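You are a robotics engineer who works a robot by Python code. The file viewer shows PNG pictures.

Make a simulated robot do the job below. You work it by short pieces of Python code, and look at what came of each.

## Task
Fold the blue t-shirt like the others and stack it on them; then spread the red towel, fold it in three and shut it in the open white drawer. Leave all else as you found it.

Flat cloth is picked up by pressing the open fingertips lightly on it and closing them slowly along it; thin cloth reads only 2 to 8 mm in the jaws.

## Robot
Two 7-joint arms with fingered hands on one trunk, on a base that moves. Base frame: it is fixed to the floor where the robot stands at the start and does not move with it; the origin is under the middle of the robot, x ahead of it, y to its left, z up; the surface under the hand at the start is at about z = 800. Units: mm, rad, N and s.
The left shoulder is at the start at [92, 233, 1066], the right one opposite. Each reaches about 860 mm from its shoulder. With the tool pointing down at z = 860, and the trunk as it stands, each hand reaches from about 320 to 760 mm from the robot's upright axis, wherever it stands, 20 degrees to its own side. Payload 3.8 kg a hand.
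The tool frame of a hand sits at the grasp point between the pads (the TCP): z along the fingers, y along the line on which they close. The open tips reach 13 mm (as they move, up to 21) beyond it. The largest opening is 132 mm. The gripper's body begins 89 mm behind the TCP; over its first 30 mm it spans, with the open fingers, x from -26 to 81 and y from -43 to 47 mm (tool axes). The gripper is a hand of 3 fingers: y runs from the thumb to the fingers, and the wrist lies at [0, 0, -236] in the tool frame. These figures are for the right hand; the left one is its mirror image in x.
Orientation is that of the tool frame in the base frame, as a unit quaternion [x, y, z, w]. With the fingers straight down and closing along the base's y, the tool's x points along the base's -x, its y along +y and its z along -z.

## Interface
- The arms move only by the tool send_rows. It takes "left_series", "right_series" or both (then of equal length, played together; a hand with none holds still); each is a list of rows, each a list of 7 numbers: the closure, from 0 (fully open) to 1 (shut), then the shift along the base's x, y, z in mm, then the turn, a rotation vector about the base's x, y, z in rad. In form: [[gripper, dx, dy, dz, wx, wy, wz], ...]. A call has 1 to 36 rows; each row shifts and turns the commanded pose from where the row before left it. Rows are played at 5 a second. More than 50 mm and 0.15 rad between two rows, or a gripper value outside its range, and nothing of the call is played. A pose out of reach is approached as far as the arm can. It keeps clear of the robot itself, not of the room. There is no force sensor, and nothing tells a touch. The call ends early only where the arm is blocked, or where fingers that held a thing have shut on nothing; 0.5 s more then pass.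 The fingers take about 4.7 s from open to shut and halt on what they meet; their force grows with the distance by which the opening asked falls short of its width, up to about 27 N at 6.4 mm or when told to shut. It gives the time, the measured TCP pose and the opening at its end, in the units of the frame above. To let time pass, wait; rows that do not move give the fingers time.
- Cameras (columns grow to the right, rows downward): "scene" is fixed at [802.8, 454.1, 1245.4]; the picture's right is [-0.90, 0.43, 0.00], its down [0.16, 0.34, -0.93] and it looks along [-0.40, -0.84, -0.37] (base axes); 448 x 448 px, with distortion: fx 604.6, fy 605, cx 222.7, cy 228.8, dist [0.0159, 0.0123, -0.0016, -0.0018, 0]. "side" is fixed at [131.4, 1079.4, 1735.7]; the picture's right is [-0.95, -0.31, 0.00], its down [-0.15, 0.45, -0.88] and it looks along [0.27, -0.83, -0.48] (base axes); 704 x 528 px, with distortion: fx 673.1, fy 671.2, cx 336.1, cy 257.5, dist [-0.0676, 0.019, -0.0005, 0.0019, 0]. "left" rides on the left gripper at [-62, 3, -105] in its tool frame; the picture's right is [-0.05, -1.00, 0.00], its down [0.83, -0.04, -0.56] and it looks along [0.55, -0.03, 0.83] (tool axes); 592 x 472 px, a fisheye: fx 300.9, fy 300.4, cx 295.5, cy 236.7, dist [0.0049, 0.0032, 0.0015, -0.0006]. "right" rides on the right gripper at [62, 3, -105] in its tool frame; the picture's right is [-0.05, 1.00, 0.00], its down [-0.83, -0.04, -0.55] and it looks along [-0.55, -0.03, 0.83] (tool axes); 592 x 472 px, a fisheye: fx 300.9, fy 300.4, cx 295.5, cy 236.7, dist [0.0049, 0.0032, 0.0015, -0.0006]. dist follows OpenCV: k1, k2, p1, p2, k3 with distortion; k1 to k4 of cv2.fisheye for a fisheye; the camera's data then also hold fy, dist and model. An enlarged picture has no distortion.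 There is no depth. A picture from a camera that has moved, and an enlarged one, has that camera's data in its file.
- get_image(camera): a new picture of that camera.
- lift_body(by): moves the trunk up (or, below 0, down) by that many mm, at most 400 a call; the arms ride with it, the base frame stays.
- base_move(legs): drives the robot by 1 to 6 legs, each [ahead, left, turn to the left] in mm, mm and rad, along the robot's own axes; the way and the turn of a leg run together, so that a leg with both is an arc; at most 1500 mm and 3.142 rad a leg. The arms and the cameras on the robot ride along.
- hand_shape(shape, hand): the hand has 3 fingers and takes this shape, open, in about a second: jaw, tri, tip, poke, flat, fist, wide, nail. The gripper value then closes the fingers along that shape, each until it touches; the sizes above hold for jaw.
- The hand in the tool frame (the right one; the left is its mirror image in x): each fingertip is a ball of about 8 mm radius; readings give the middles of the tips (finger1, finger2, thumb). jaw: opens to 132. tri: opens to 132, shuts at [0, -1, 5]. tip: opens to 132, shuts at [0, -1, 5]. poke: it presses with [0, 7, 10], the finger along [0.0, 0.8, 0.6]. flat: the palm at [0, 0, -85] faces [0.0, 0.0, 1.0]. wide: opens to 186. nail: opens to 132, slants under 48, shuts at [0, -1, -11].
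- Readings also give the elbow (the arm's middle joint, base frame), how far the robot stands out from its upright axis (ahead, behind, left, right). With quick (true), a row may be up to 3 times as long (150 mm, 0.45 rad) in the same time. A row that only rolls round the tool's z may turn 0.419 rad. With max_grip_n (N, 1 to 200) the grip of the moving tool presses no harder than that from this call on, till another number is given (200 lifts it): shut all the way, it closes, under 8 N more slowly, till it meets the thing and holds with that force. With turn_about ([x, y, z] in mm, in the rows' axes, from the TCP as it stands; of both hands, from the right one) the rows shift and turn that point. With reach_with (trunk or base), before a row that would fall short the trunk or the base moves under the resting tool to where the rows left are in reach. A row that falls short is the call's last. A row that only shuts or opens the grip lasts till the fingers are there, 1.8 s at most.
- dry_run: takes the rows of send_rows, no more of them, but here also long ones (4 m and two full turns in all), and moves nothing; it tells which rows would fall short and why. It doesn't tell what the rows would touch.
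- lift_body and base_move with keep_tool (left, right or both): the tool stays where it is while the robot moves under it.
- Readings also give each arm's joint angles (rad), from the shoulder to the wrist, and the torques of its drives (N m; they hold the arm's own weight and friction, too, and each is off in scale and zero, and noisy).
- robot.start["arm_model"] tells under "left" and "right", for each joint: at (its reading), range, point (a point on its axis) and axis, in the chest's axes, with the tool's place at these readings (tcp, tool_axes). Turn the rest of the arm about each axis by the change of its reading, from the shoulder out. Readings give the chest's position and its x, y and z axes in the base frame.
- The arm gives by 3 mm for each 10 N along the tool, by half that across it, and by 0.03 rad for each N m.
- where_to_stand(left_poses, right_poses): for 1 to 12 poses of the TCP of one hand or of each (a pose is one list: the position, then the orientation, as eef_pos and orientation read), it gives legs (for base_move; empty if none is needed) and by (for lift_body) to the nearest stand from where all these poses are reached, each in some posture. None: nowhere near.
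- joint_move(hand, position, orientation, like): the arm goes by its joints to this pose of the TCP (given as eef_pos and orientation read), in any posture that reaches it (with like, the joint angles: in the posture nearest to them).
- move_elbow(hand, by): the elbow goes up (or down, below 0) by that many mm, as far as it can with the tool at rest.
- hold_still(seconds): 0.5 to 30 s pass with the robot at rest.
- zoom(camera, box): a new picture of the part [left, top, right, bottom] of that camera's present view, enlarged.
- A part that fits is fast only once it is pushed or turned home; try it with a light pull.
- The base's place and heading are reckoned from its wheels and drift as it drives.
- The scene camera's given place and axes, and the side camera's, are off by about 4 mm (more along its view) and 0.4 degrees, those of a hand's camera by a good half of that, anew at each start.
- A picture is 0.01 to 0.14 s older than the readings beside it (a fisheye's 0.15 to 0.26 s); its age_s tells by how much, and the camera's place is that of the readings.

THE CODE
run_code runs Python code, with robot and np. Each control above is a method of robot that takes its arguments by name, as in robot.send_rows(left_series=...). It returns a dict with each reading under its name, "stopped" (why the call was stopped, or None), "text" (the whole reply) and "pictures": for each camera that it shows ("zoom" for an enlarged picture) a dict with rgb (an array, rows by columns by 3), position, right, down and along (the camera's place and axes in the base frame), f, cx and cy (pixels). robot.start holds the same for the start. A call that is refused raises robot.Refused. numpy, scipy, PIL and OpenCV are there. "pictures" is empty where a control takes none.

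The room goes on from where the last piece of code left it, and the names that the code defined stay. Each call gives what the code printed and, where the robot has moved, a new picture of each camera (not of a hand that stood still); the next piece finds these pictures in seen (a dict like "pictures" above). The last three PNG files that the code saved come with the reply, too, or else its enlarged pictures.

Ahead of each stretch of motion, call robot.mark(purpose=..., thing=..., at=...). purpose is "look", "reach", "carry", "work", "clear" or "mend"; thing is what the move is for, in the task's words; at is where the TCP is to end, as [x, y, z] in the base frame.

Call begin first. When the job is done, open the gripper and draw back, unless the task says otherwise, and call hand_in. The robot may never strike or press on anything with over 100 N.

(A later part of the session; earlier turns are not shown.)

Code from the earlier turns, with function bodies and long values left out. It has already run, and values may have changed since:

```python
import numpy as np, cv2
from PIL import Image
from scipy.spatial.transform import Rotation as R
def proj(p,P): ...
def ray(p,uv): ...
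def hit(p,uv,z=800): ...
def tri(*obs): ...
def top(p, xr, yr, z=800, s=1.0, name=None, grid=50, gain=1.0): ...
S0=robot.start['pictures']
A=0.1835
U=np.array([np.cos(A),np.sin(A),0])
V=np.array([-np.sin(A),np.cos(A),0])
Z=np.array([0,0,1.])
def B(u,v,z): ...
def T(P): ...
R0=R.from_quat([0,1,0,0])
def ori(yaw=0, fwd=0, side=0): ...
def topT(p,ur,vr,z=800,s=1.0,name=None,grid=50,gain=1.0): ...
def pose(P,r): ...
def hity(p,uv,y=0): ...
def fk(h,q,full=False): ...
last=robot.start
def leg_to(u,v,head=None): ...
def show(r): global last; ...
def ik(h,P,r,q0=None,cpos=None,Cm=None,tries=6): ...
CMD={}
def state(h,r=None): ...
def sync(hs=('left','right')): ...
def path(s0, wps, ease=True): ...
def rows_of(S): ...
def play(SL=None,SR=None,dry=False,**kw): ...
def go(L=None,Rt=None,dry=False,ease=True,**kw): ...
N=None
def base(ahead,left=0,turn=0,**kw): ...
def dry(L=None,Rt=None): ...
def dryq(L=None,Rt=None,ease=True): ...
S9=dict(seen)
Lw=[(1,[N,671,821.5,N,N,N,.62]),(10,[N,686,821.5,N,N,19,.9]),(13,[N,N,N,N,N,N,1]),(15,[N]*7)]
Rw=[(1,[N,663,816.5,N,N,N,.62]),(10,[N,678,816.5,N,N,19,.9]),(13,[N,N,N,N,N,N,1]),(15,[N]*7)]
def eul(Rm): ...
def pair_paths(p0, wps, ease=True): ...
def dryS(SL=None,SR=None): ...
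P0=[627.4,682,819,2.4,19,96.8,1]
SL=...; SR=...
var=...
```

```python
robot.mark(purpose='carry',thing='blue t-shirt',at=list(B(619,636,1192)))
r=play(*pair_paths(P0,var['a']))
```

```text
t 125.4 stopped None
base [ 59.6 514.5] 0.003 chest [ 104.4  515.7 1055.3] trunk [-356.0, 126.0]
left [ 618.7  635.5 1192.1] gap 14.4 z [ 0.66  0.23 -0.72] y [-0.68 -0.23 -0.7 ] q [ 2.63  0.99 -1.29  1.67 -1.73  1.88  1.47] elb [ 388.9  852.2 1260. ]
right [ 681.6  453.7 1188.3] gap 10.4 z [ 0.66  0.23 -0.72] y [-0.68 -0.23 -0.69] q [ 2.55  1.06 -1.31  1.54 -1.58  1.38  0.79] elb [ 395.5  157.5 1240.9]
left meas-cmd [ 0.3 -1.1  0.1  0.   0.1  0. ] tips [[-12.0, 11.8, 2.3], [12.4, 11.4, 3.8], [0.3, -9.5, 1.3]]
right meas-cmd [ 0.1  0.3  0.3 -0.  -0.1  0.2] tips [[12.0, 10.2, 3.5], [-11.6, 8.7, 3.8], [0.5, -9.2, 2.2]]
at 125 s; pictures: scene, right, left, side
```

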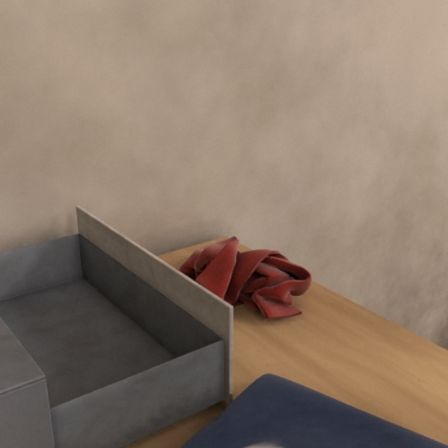

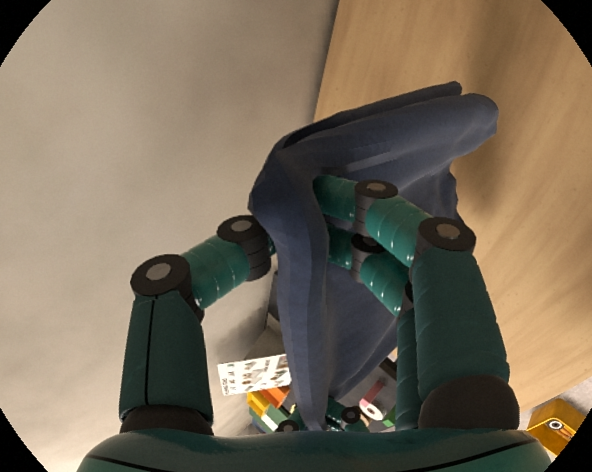

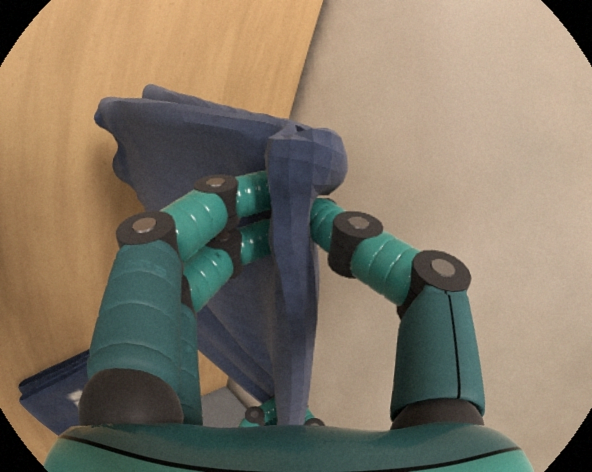

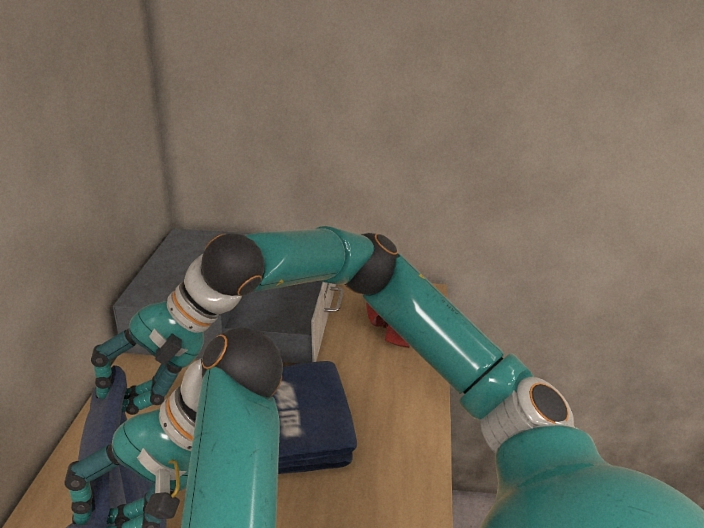

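```python
S13=dict(seen)
n=np.cos(np.radians(19))*U+np.sin(np.radians(19))*V; c=B(650,545,1190)
def hitplane(p,uv,c,n):
    d=ray(p,uv);o=np.array(p['position']);return o+d*((c-o)@n)/(d@n)
for cam,uvs in (('left',[(96,110),(145,90),(113,165)]),('right',[(496,115),(459,84),(455,185)])):
    for uv in uvs: print(cam,uv,[T(hit(S13[cam],uv,zz)) for zz in (850,880)],T(hitplane(S13[cam],uv,c,n)))
robot.zoom(camera='left',box=[70,60,290,280]);robot.zoom(camera='right',box=[320,50,540,270])
```

```text
left (96, 110) [array([594.8, 644.3, 850. ]), array([589.9, 646.1, 880. ])] [618.9 635.4 701.5]
left (145, 90) [array([656.7, 679.3, 850. ]), array([647.3, 678.6, 880. ])] [ 605.2  675.2 1015.4]
left (113, 165) [array([630.6, 572.8, 850. ]), array([623.2, 579.8, 880. ])] [645.1 559.3 791.9]
right (496, 115) [array([663.3, 437.5, 850. ]), array([660.8, 432.6, 880. ])] [677.1 466.3 674.2]
right (459, 84) [array([724. , 426.7, 850. ]), array([717.2, 422.5, 880. ])] [696.5 410.  971.4]
right (455, 185) [array([665., 556., 850.]), array([662.5, 542.4, 880. ])] [658.5 520.4 928.7]
at 127 s; pictures: 159_zoom.png, 160_zoom.png
```

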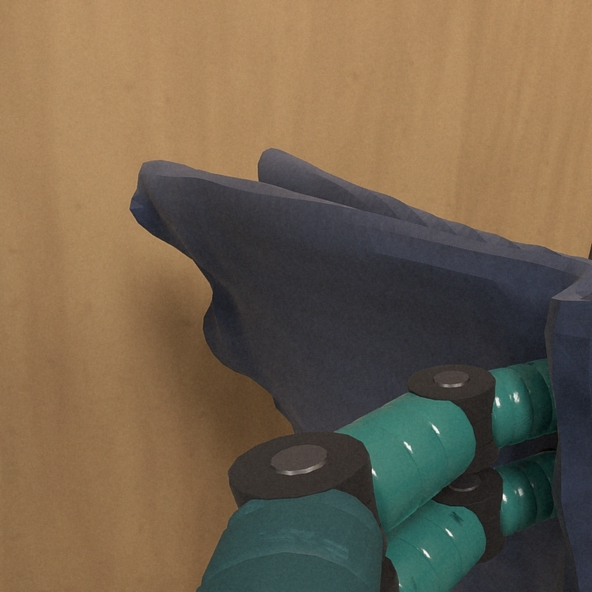

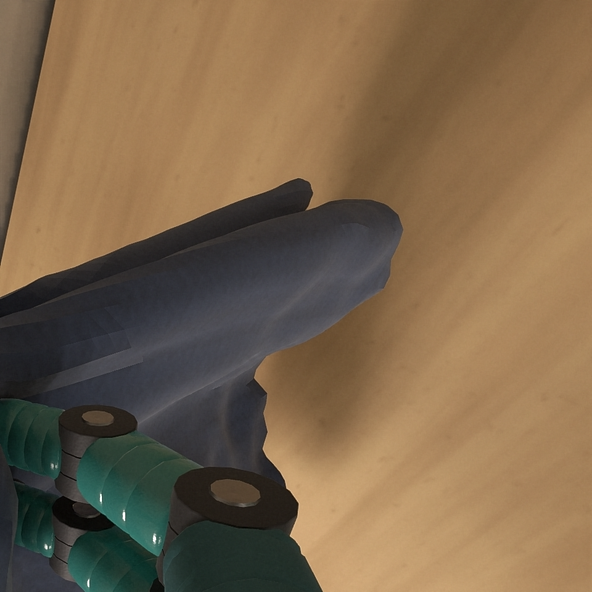

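```python
robot.mark(purpose='carry',thing='blue t-shirt',at=list(B(622,220,1192)))
r=show(robot.base_move(legs=[leg_to(62,98)])); sync()
```

```text
t 130.9 stopped None
base [63.5 94. ] 0.011 chest [ 107.9   91.3 1055.4] trunk [-356.0, 125.0]
left [ 621.1  213.6 1192.1] gap 14.0 z [ 0.66  0.23 -0.72] y [-0.68 -0.23 -0.7 ] q [ 2.63  0.99 -1.29  1.68 -1.72  1.88  1.47] elb [ 390.   431.1 1259.9]
right [ 685.5   31.8 1187.8] gap 10.4 z [ 0.66  0.23 -0.72] y [-0.68 -0.23 -0.7 ] q [ 2.55  1.06 -1.31  1.54 -1.58  1.38  0.79] elb [ 400.5 -264.5 1241.1]
at 131 s; pictures: scene, right, left, side
```

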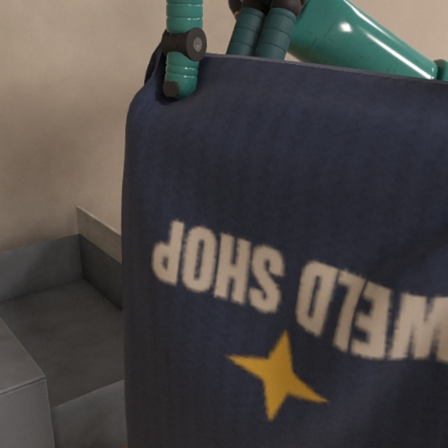

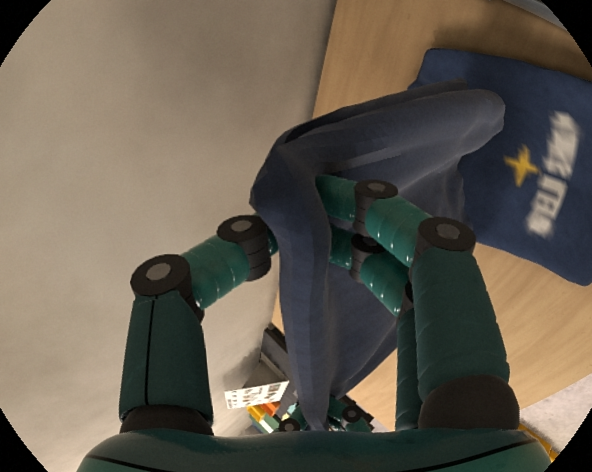

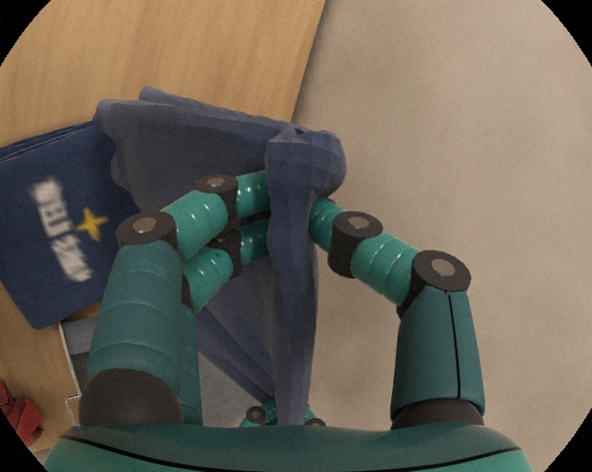

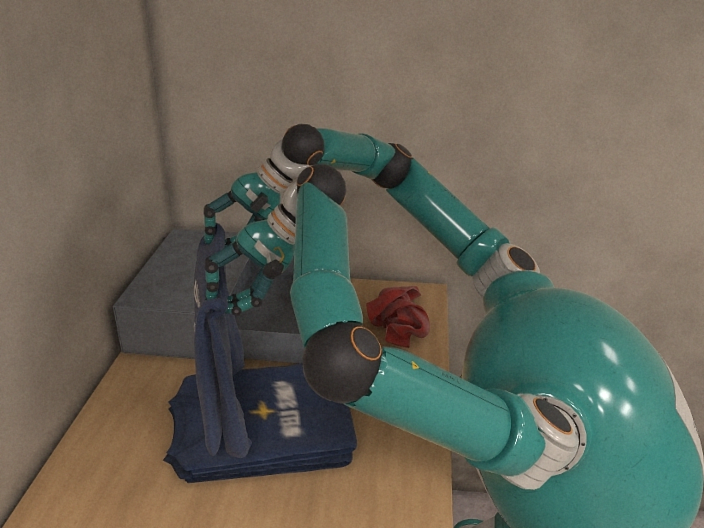

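```python
S14=dict(seen)
X,e=tri((S14['left'],(91,224)),(S14['right'],(522,165)));print('star',T(X),e)
topT(S14['left'],(350,880),(-220,320),z=836,s=1.5,name='a.png',gain=1.5)
topT(S14['right'],(350,880),(-220,320),z=833,s=1.5,name='b.png',gain=1.5)
zz=robot.zoom(camera='side',box=[130,270,370,490])['pictures']['zoom'];Image.fromarray(np.clip(zz['rgb']*1.6,0,255).astype(np.uint8)).save('c.png')
for h in ('left','right'):
    Rm=R.from_quat(last[h+'_orientation']);P=np.array(last[h+'_eef_pos'])
    print(h,proj(S14['scene'],P+Rm.apply(last[h+'_fingertips'][2])),proj(S14['side'],P+Rm.apply(last[h+'_fingertips'][2])))
```

```text
star [607.7  57.6 833.2] [3.3 3.3]
left [644.59305824 128.55218252] [209.49299107 300.53539532]
right [201.03465229  92.92734289] [204.73020997 245.70413094]
at 132 s; pictures: a.png, b.png, c.png
```

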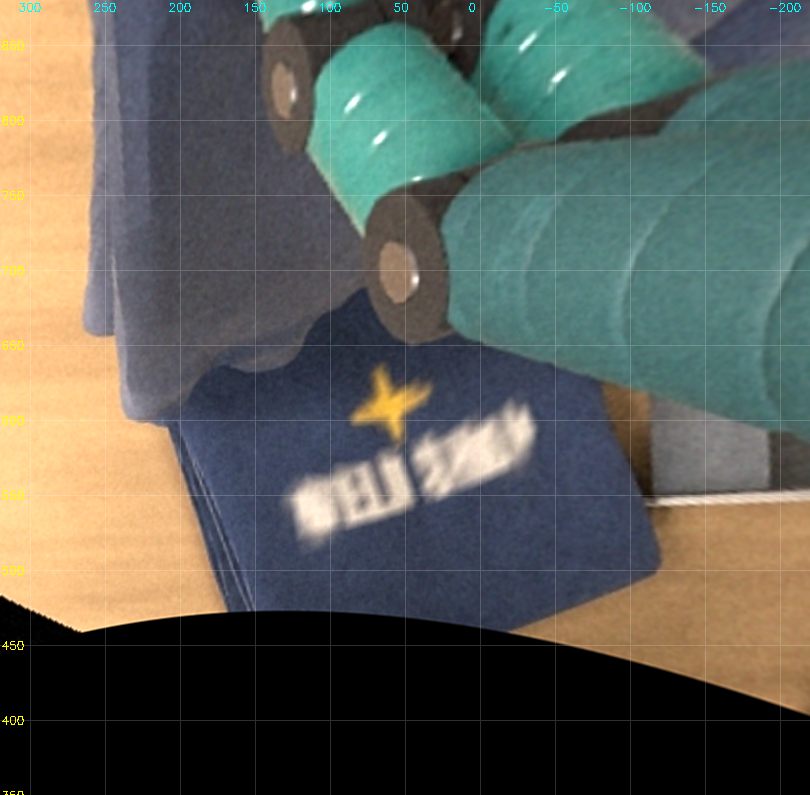

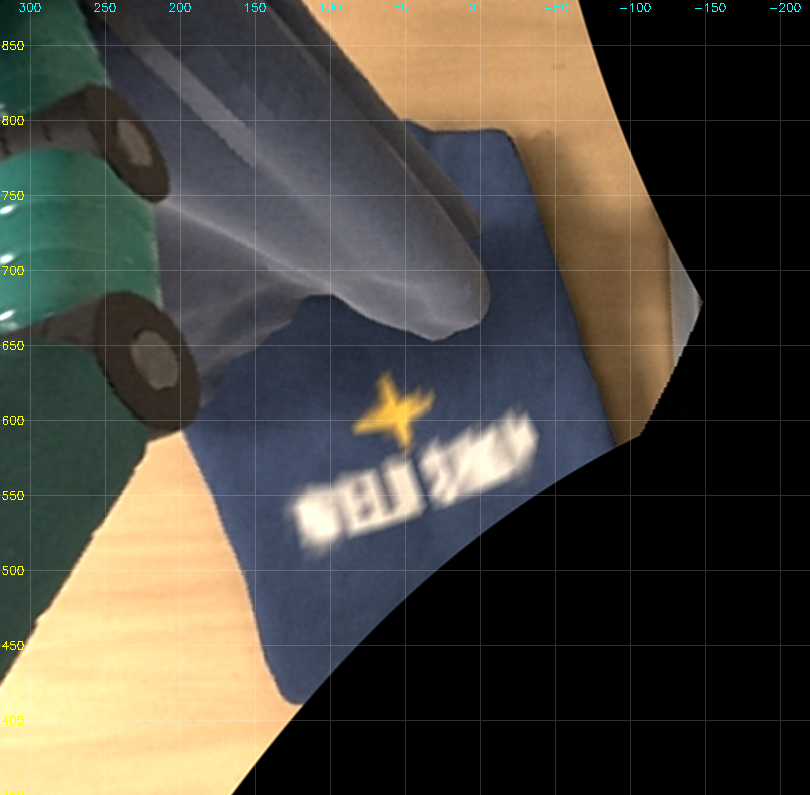

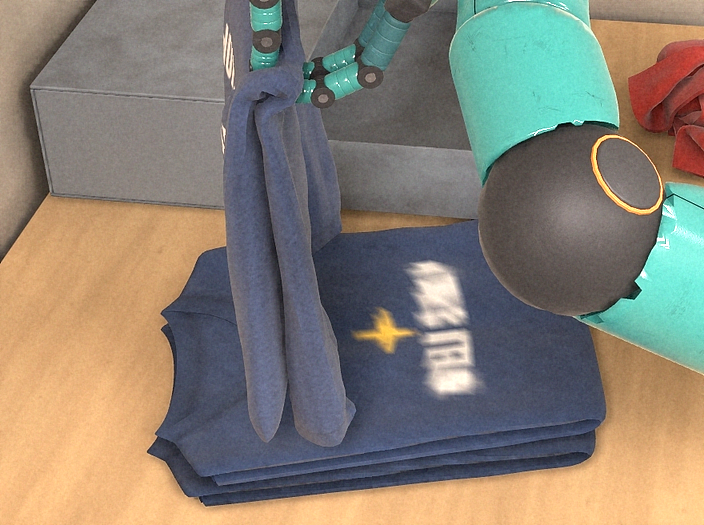

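```python
X,e=tri((S14['left'],(97,108)),(zz,(328,443)));print('hem corner',T(X),e)
X,e=tri((S14['left'],(143,90)),(zz,(266,441)));print('shoulder corner',T(X),e)
sa=np.radians(19.3); sd=np.array([np.cos(sa),np.sin(sa)]); s0=np.array([453.5,1.5])
def sp(s,z,t,g=1): c=s0+s*sd; return [c[0],c[1],z,109.3,t,96.8,g]
cen=(CMD['left'][:3]+CMD['right'][:3])/2
P1=[*cen,109.4,-44,96.8,1]
W1=[(9,sp(392,1190,-54)),(13,sp(388,1150,-54))]
W2=[(18,sp(315,1112,-48)),(27,sp(150,965,-32)),(35,sp(36,872,-22))]
dryS(*pair_paths(P1,W1+W2))
```

```text
hem corner [596.4 229.1 891.9] [5.5 5.5]
shoulder corner [636.9 256.5 915.9] [1.1 1.1]
left 35 26.9 0.034
right 35 26.9 0.034
every row is in reach
at 132 s; pictures: scene, side
```

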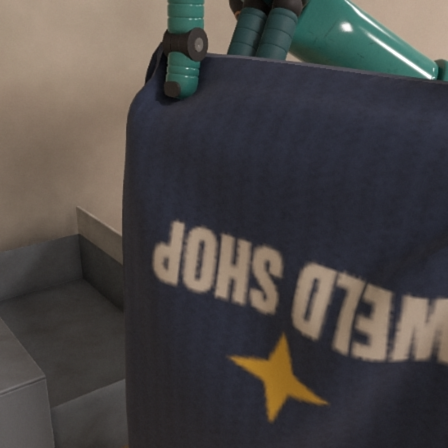

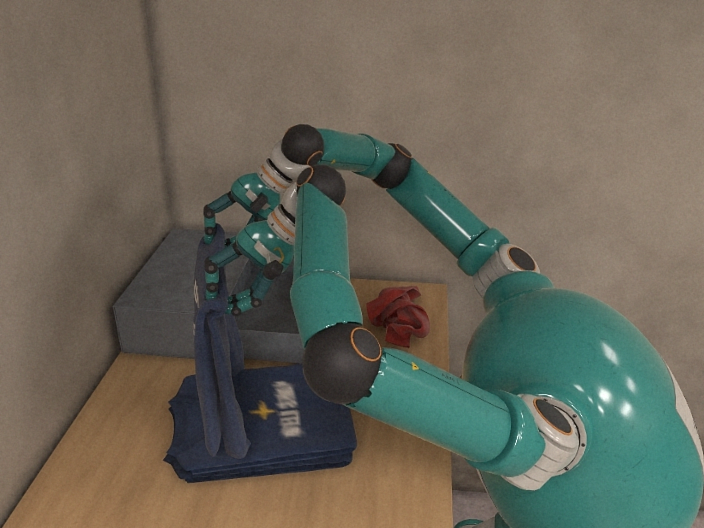

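```python
W1=[(9,sp(368,1180,-52)),(15,sp(378,1126,-52)),(22,sp(290,1078,-47))]
robot.mark(purpose='carry',thing='blue t-shirt',at=list(B(456,105,872)))
S_=pair_paths(P1,W1)
if dryS(*S_): r=play(*S_)
zz=robot.zoom(camera='side',box=[110,290,370,490])['pictures']['zoom'];Image.fromarray(np.clip(zz['rgb']*1.6,0,255).astype(np.uint8)).save('c.png')
```

```text
left 22 22.3 0.021
right 22 22.2 0.022
every row is in reach
t 137.0 stopped None
base [63.6 94.4] 0.011 chest [ 107.9   93.  1055.5] trunk [-356.0, 125.0]
left [ 695.6  190.5 1079.8] gap 14.0 z [ 0.69  0.24 -0.68] y [-0.64 -0.23 -0.73] q [ 2.42  0.89 -1.39  1.67 -1.96  1.69  1.57] elb [ 431.6  413.1 1203.9]
right [ 759.     7.5 1075.9] gap 10.4 z [ 0.69  0.24 -0.68] y [-0.64 -0.23 -0.73] q [ 2.31  1.09 -1.37  1.57 -1.77  1.1   0.78] elb [ 421.9 -286.7 1181.1]
left meas-cmd [ 0.4  1.8 -0.2  0.1  0.1 -0. ] tips [[-12.0, 12.1, 4.4], [12.4, 11.4, 3.8], [0.3, -9.5, 1.3]]
right meas-cmd [-0.2  1.5 -0.1  0.2 -0.2  0.2] tips [[12.0, 10.2, 3.5], [-11.5, 10.2, 4.4], [0.5, -9.2, 2.2]]
at 137 s; pictures: scene, right, left, side, c.png
```

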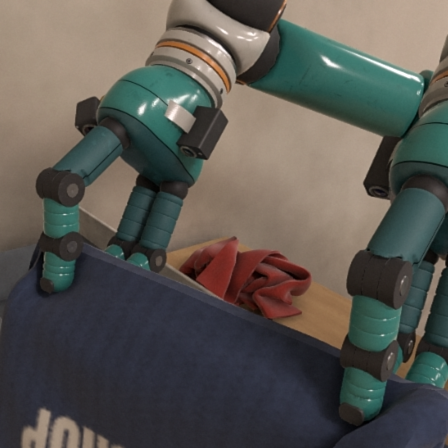

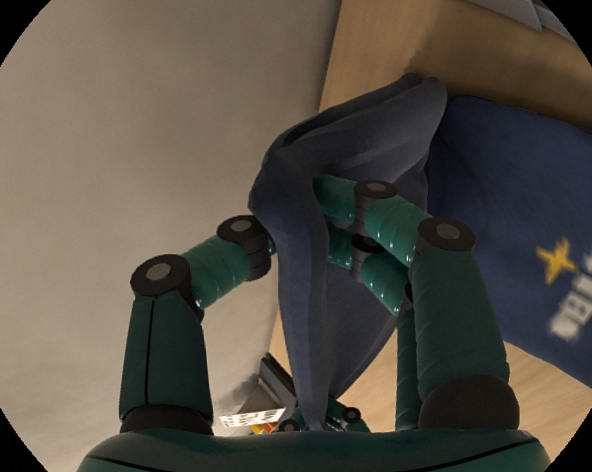

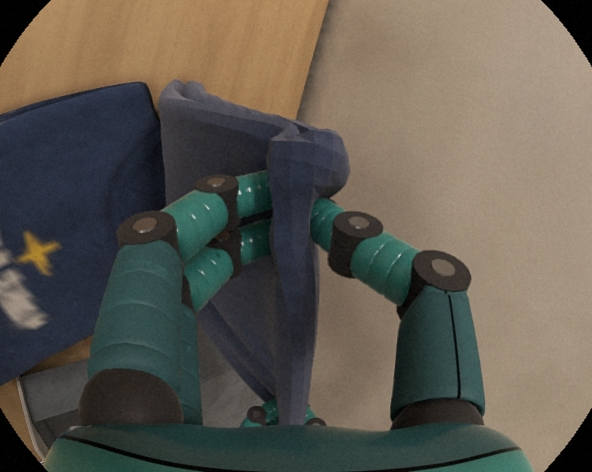

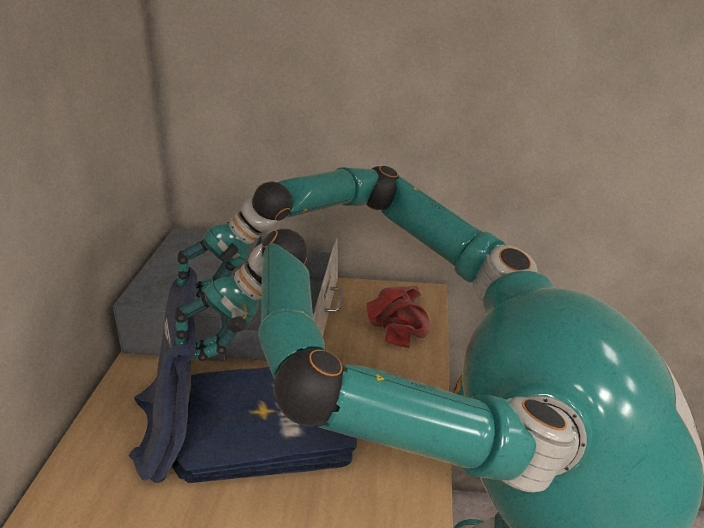

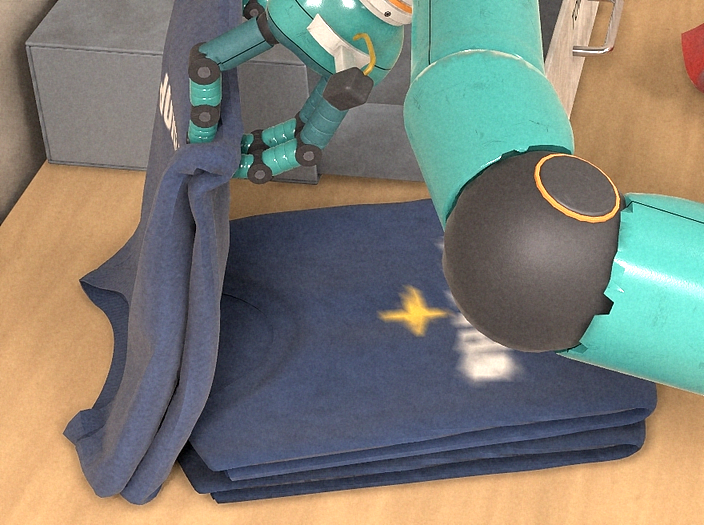

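```python
P2=sp(290,1078,-47)
for t in (-36,-30,-24):
    W=[(8,sp(180,1000,-42)),(18,sp(50,886,t))]
    S_=pair_paths(P2,W+[(22,sp(28,866,t))])
    if dryS(*S_): break
print(t)
r=play(*pair_paths(P2,W)); P3=sp(50,886,t)
zz=robot.zoom(camera='side',box=[130,320,390,500])['pictures']['zoom'];Image.fromarray(np.clip(zz['rgb']*1.6,0,255).astype(np.uint8)).save('c.png')
```

```text
left 22 20.2 0.014
right 22 20.2 0.014
right hand would fall short: row 20, 21 (row 20: joint 4, 6 at its end (1 is at the shoulder); short by 8.0 mm and 0.0 rad; another posture of the arm reaches the last pose; with reach_with the robot looks for a place from which the rows are in reach)
left 22 20.2 0.028
right 22 20.2 0.028
every row is in reach
-30
t 141.5 stopped None
base [63.5 94.4] 0.011 chest [ 107.9   93.  1055.2] trunk [-356.0, 125.0]
left [468.8 110.6 888. ] gap 14.0 z [ 0.48  0.16 -0.86] y [-0.82 -0.29 -0.5 ] q [ 2.29  0.64 -1.45  2.23 -1.75  1.74  2.39] elb [ 462.9  345.4 1152. ]
right [532.2 -71.3 884.3] gap 10.4 z [ 0.47  0.17 -0.86] y [-0.82 -0.29 -0.5 ] q [ 2.08  1.5  -1.47  2.45 -1.92  1.16  1.22] elb [ 342.4 -395.2 1138.8]
left meas-cmd [ 0.1  1.2  0.  -0.1  0.2 -0.2] tips [[-11.9, 12.6, 4.6], [12.4, 11.4, 3.8], [-0.4, -9.2, 1.2]]
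right meas-cmd [-0.5  2.   0.3  0.   0.1  0.1] tips [[12.0, 10.2, 3.5], [-11.5, 10.2, 4.4], [0.5, -9.2, 2.2]]
at 141 s; pictures: scene, right, left, side, c.png
```

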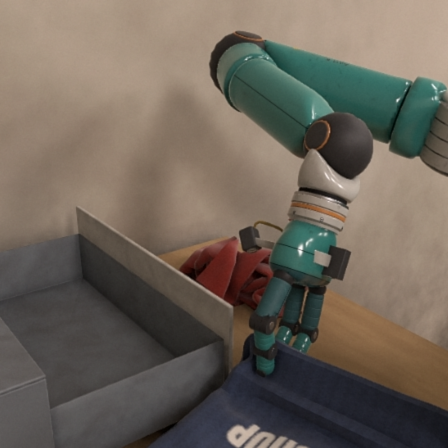

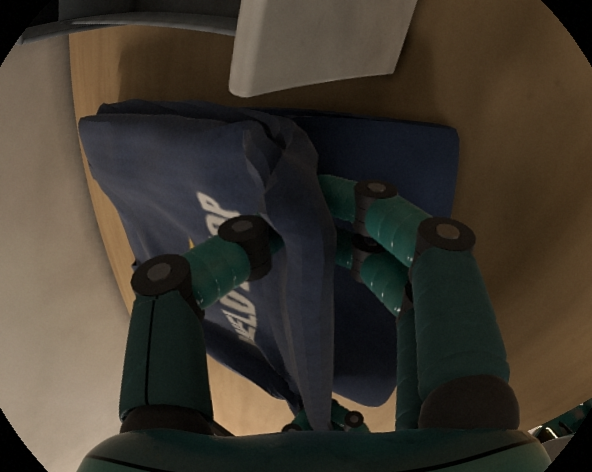

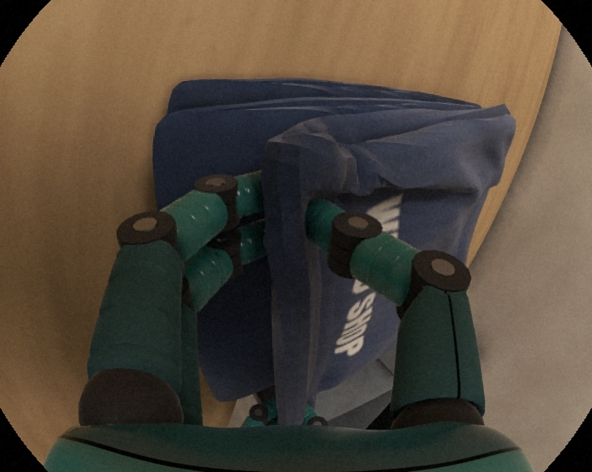

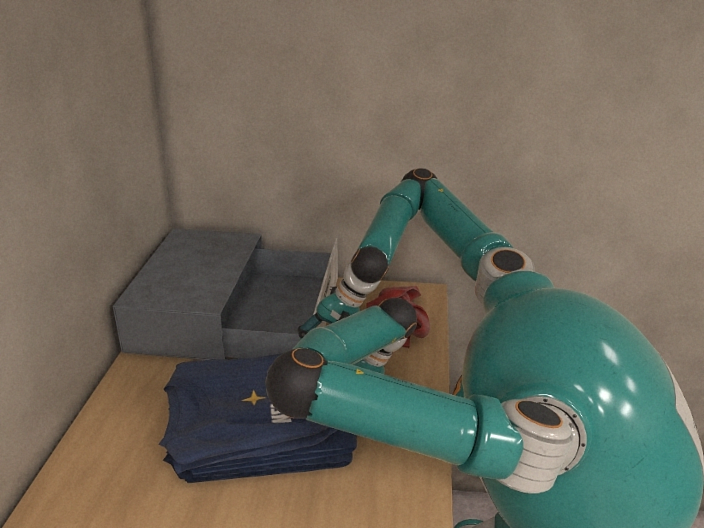

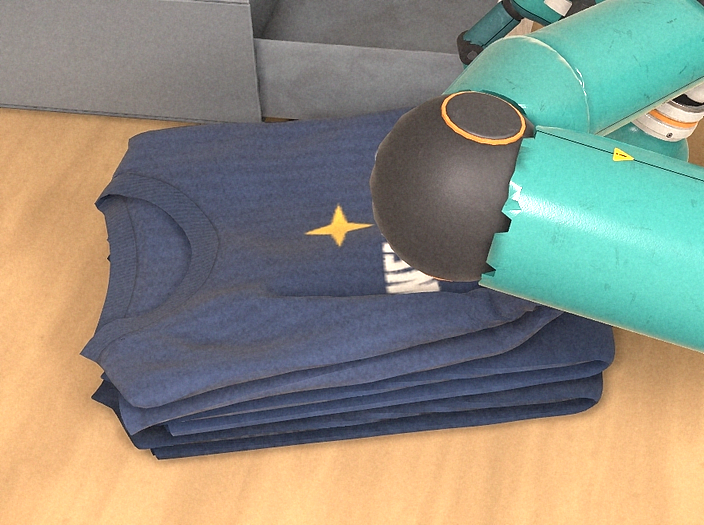

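```python
W=[(5,sp(30,864,-27)),(11,sp(16,866,-20,.66)),(16,sp(-14,878,-10,.55)),(24,sp(-14,990,-5,.45))]
S_=pair_paths(P3,W)
robot.mark(purpose='carry',thing='blue t-shirt',at=list(B(450,103,866)))
if dryS(*S_):
    r=play(S_[0][:6],S_[1][:6])
    robot.mark(purpose='clear',thing='blue t-shirt',at=list(B(408,88,992)))
    r=play(S_[0][5:],S_[1][5:])
zz=robot.zoom(camera='side',box=[130,320,390,500])['pictures']['zoom'];Image.fromarray(np.clip(zz['rgb']*1.6,0,255).astype(np.uint8)).save('c.png')
```

```text
left 24 18.7 0.041
right 24 18.7 0.041
every row is in reach
t 142.9 stopped None
base [63.6 94.4] 0.011 chest [ 107.9   93.  1055.3] trunk [-356.0, 125.0]
left [450.  104.  866.1] gap 14.0 z [ 0.43  0.15 -0.89] y [-0.84 -0.29 -0.46] q [ 2.25  0.6  -1.46  2.24 -1.76  1.72  2.44] elb [ 467.   335.4 1137.3]
right [513.3 -77.9 861.8] gap 10.0 z [ 0.43  0.15 -0.89] y [-0.84 -0.29 -0.46] q [ 2.07  1.51 -1.53  2.49 -1.94  1.16  1.24] elb [ 341.4 -395.9 1137.1]
left meas-cmd [0.2 1.3 0.1 0.1 0.3 0.1] tips [[-11.9, 12.6, 4.6], [12.4, 11.4, 3.8], [-0.4, -9.2, 1.2]]
right meas-cmd [-0.5  2.1 -0.2 -0.1  0.2 -0.2] tips [[12.0, 10.2, 3.5], [-11.5, 10.2, 4.4], [0.5, -9.2, 2.2]]
t 147.9 stopped None
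base [63.5 94.4] 0.011 chest [ 107.7   92.7 1054.9] trunk [-356.0, 125.0]
left [407.9  88.9 991.3] gap 72.0 z [ 0.08  0.03 -1.  ] y [-0.94 -0.33 -0.09] q [ 2.33  0.73 -1.11  2.04 -1.2   1.74  2.2 ] elb [ 451.4  371.  1179.9]
right [472.6 -93.7 987.1] gap 72.0 z [ 0.08  0.03 -1.  ] y [-0.94 -0.33 -0.08] q [ 2.39  1.47 -1.4   2.19 -1.14  1.58  0.93] elb [ 340.1 -375.3 1191.1]
left meas-cmd [-0.4  0.6 -0.7 -0.1 -0.1  0.1] tips [[-12.5, 44.4, 5.5], [11.2, 43.8, 5.9], [-0.2, -44.6, 4.1]]
right meas-cmd [ 0.4  0.8 -0.9 -0.1 -0.1 -0. ] tips [[12.3, 43.8, 5.5], [-12.0, 44.1, 5.3], [0.1, -45.3, 4.0]]
at 148 s; pictures: scene, right, left, side, c.png
```

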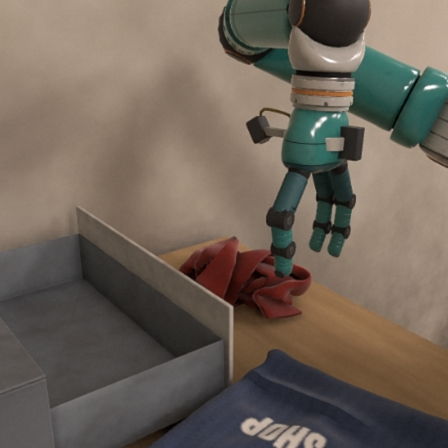

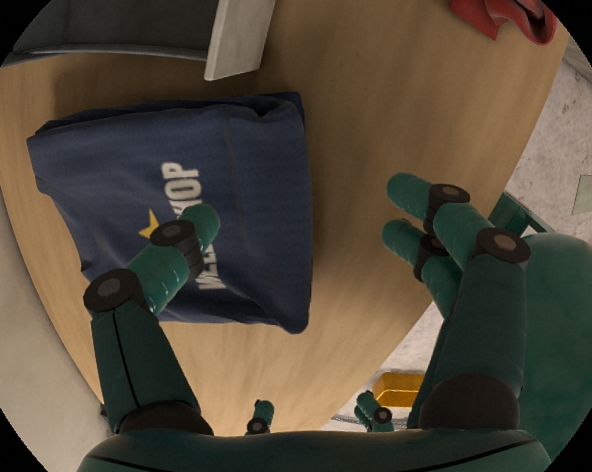

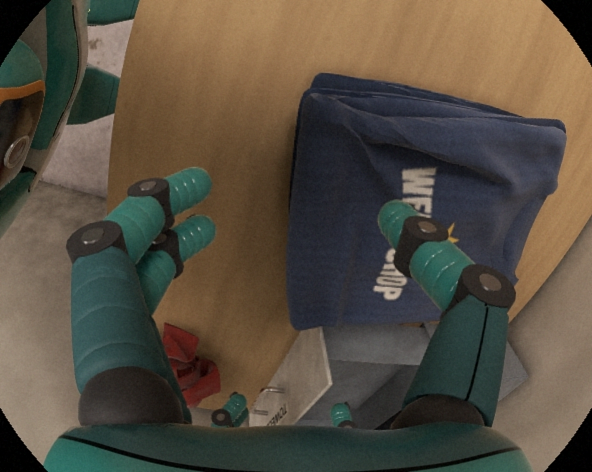

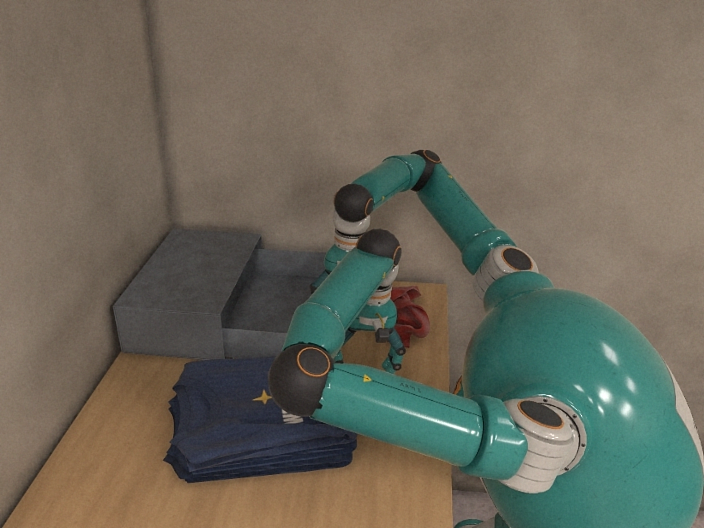

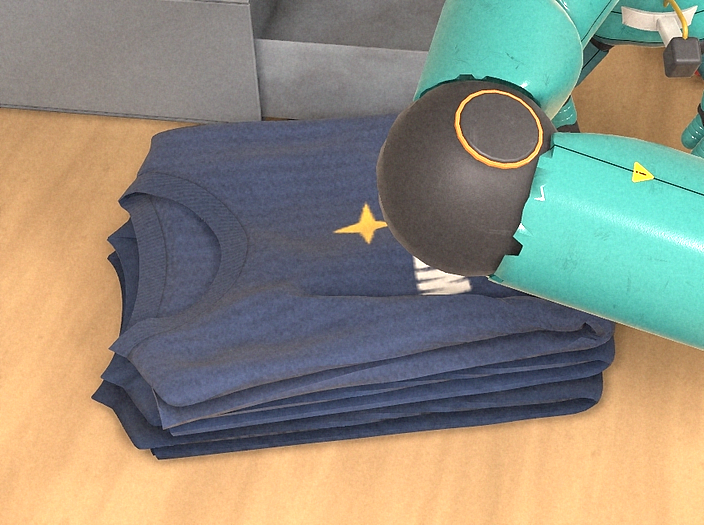

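```python
S15=dict(seen)
def zs_(cam,box,name,gain=1.5):
    z=robot.zoom(camera=cam,box=box)['pictures']['zoom'];Image.fromarray(np.clip(z['rgb']*float(gain),0,255).astype(np.uint8)).save(name);return z
za=zs_('scene',[175,215,325,335],'a.png',1.6)
im=Image.fromarray(S0['right']['rgb']).crop((135,105,405,305)).resize((1080,800),Image.BICUBIC);im.save('b.png')
im=Image.fromarray(S9['side']['rgb']).crop((355,275,445,355)).resize((810,720),Image.BICUBIC);Image.fromarray(np.clip(np.array(im)*1.6,0,255).astype(np.uint8)).save('c.png')
```

```text
at 148 s; pictures: a.png, b.png, c.png
```

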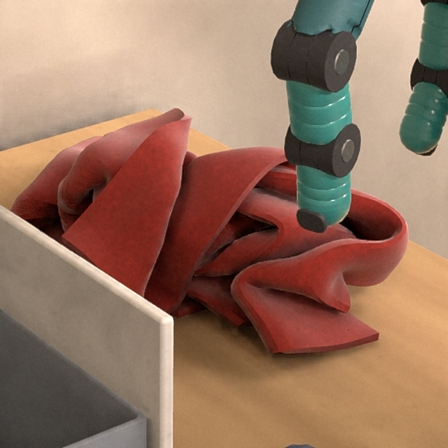

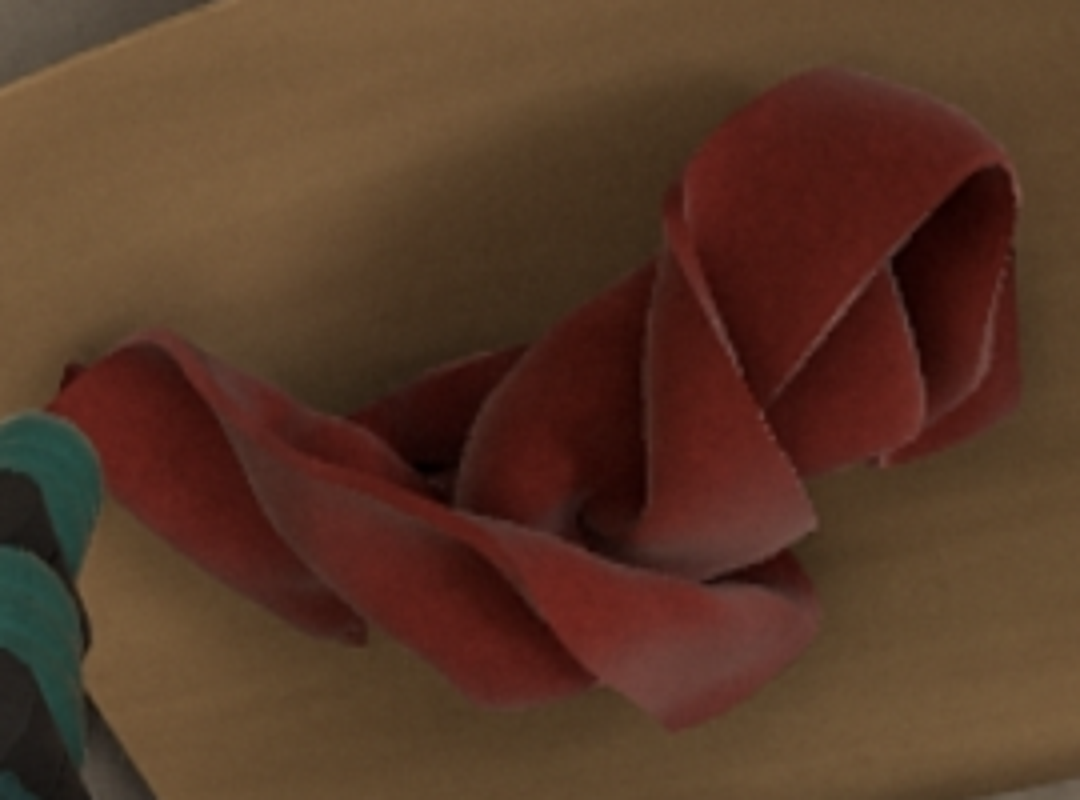

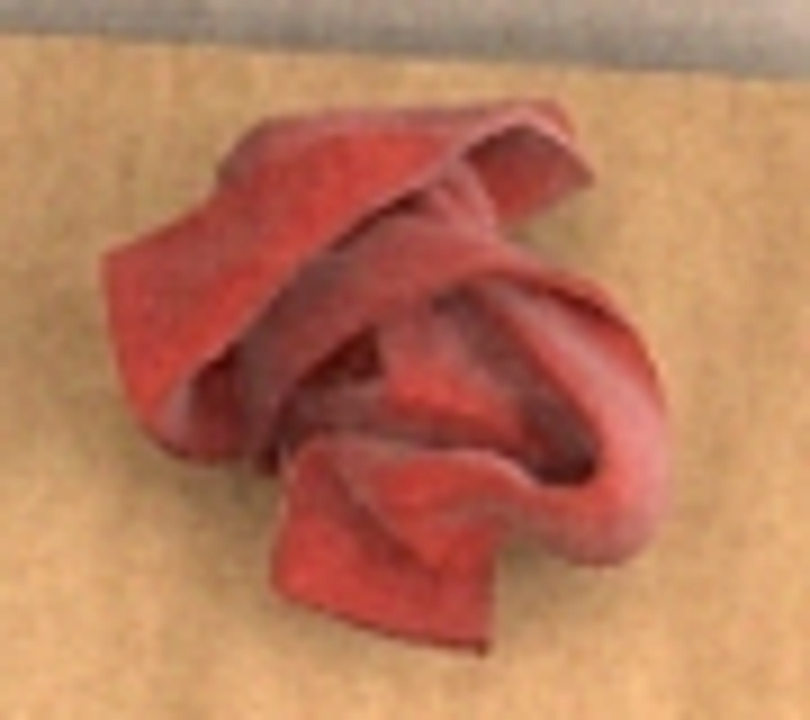

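```python
X,e=tri((za,(379,336)),(S9['side'],(355+490/9-.5,275+652/9-.5)));print('corner',T(X),e)
for uv in [(379,336),(273,352),(345,312),(240,290)]: print(uv,T(hit(za,uv,805)))
print('right cam',[T(hit(S15['right'],uv,801)) for uv in [(497,40),(450,8),(500,20)]])
print('left cam',[T(hit(S15['left'],uv,805)) for uv in [(163,324),(198,338),(218,388)]])
for uu,vv in ((352,-275),):
    dryq(None,[(12,[uu,vv,900,90,0,0,.64]),(18,[uu,vv,813,90,0,0,.64])])
zb=zs_('right',[430,0,570,80],'a.png',1.5)
```

```text
corner [ 327.9 -254.2  803. ] [1.1 1.1]
(379, 336) [ 329.3 -253.4  805. ]
(273, 352) [ 380.7 -271.9  805. ]
(345, 312) [ 326.6 -280.9  805. ]
(240, 290) [ 354.7 -329.3  805. ]
right cam [array([ 330.4, -246.3,  801. ]), array([ 387.3, -250.6,  801. ]), array([ 335. , -267.6,  801. ])]
left cam [array([ 339.8, -245.8,  805. ]), array([ 398.7, -259.4,  805. ]), array([ 463. , -419.1,  805. ])]
every row is in reach
at 148 s; pictures: scene, side, a.png
```

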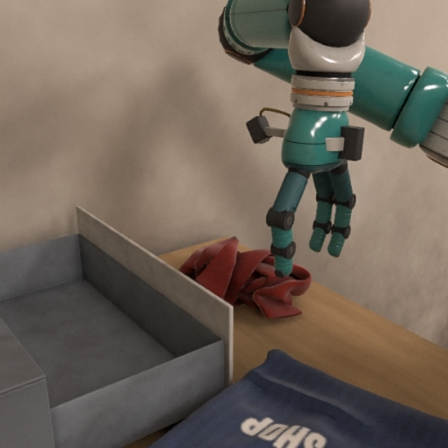

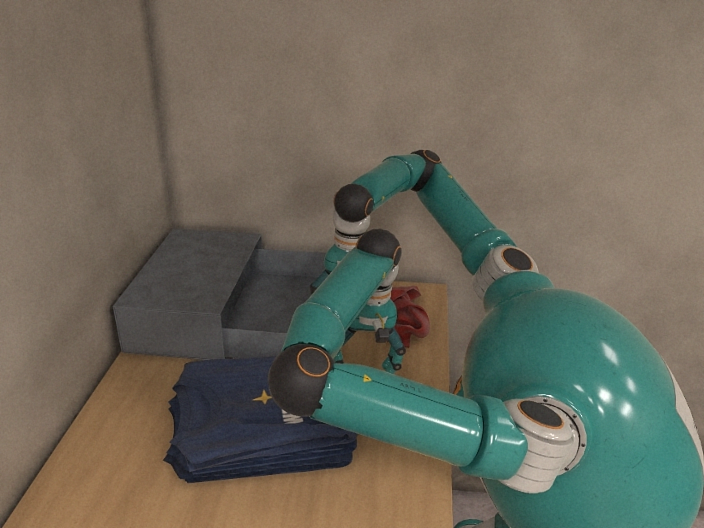

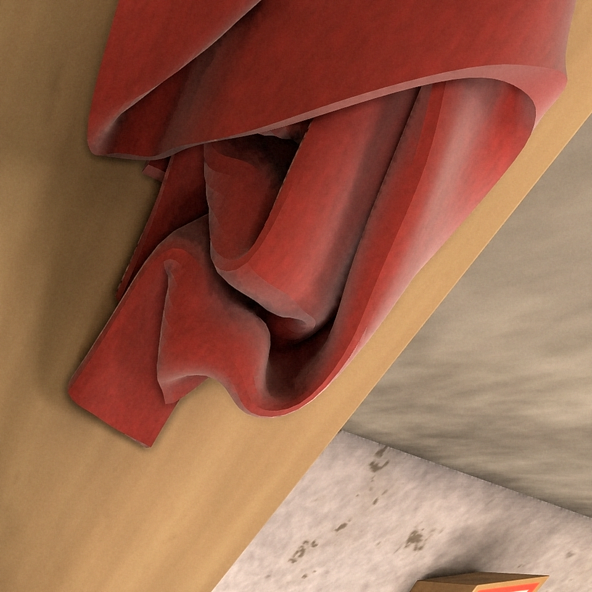

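```python
robot.mark(purpose='reach',thing='red towel',at=list(B(356,-266,813)))
r=go(None,[(12,[358,-255,905,90,0,0,.66])])
zb=zs_('right',[200,70,420,290],'a.png',1.5)
topT(r['pictures']['right'] if 'right' in r['pictures'] else robot.get_image(camera='right')['pictures']['right'],(250,480),(-420,-180),z=803,s=3.5,name='b.png',gain=1.5,grid=20)
```

```text
t 151.1 stopped None
base [63.6 94.4] 0.011 chest [ 107.6   92.8 1054.6] trunk [-356.0, 125.0]
left [407.6  89.  991.3] gap 72.0 z [ 0.08  0.03 -1.  ] y [-0.94 -0.33 -0.09] q [ 2.33  0.73 -1.11  2.04 -1.2   1.74  2.2 ] elb [ 452.4  370.7 1180. ]
right [ 358.1 -254.6  904.4] gap 43.6 z [-0.  0. -1.] y [-1. -0.  0.] q [ 1.4   2.3  -0.81  2.51 -1.09  1.28  0.7 ] elb [ 121.8 -422.2 1213.9]
right meas-cmd [ 0.1  0.4 -0.6  0.  -0.1  0.2] tips [[11.7, 30.7, 5.3], [-12.6, 30.5, 5.9], [0.3, -31.2, 3.7]]
at 151 s; pictures: scene, right, side, a.png, b.png
```

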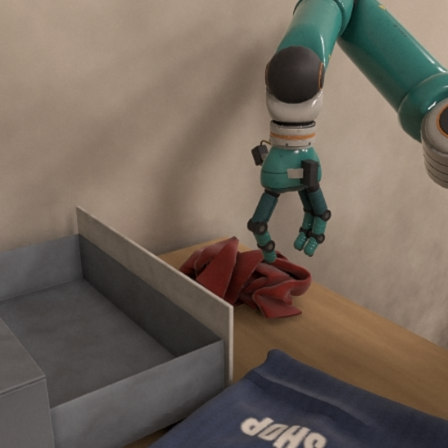

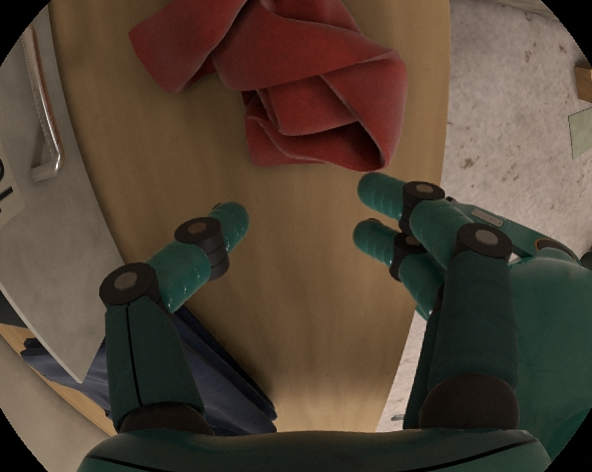

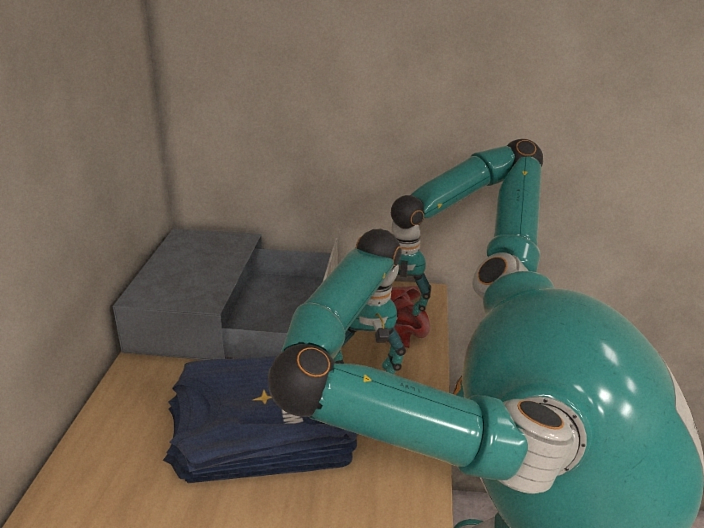

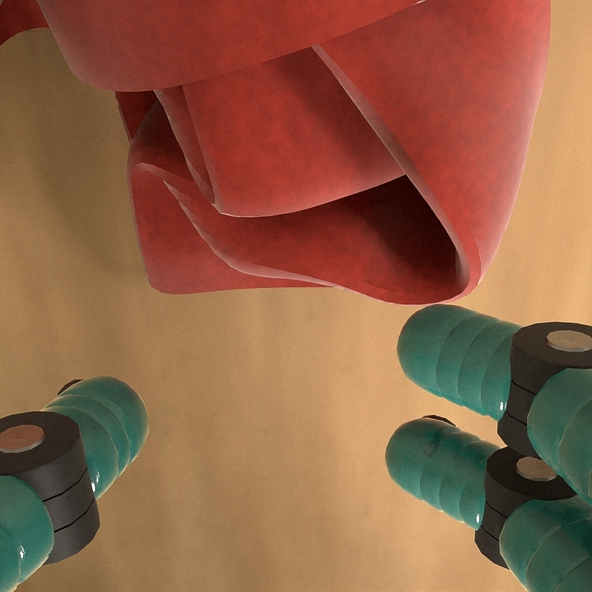

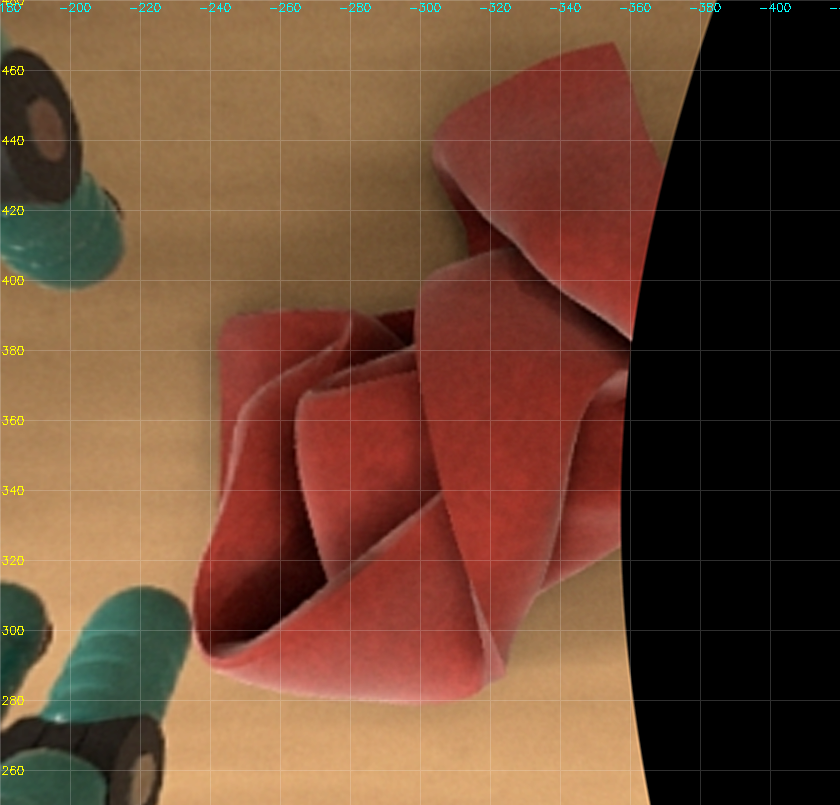

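```python
S16=dict(seen)
zr=zs_('right',[110,0,270,110],'a.png',1.5)
za2=zs_('scene',[175,215,275,315],'b.png',1.6)
zd=zs_('side',[355,275,445,355],'c.png',1.6)
```

```text
at 151 s; pictures: a.png, b.png, c.png
```

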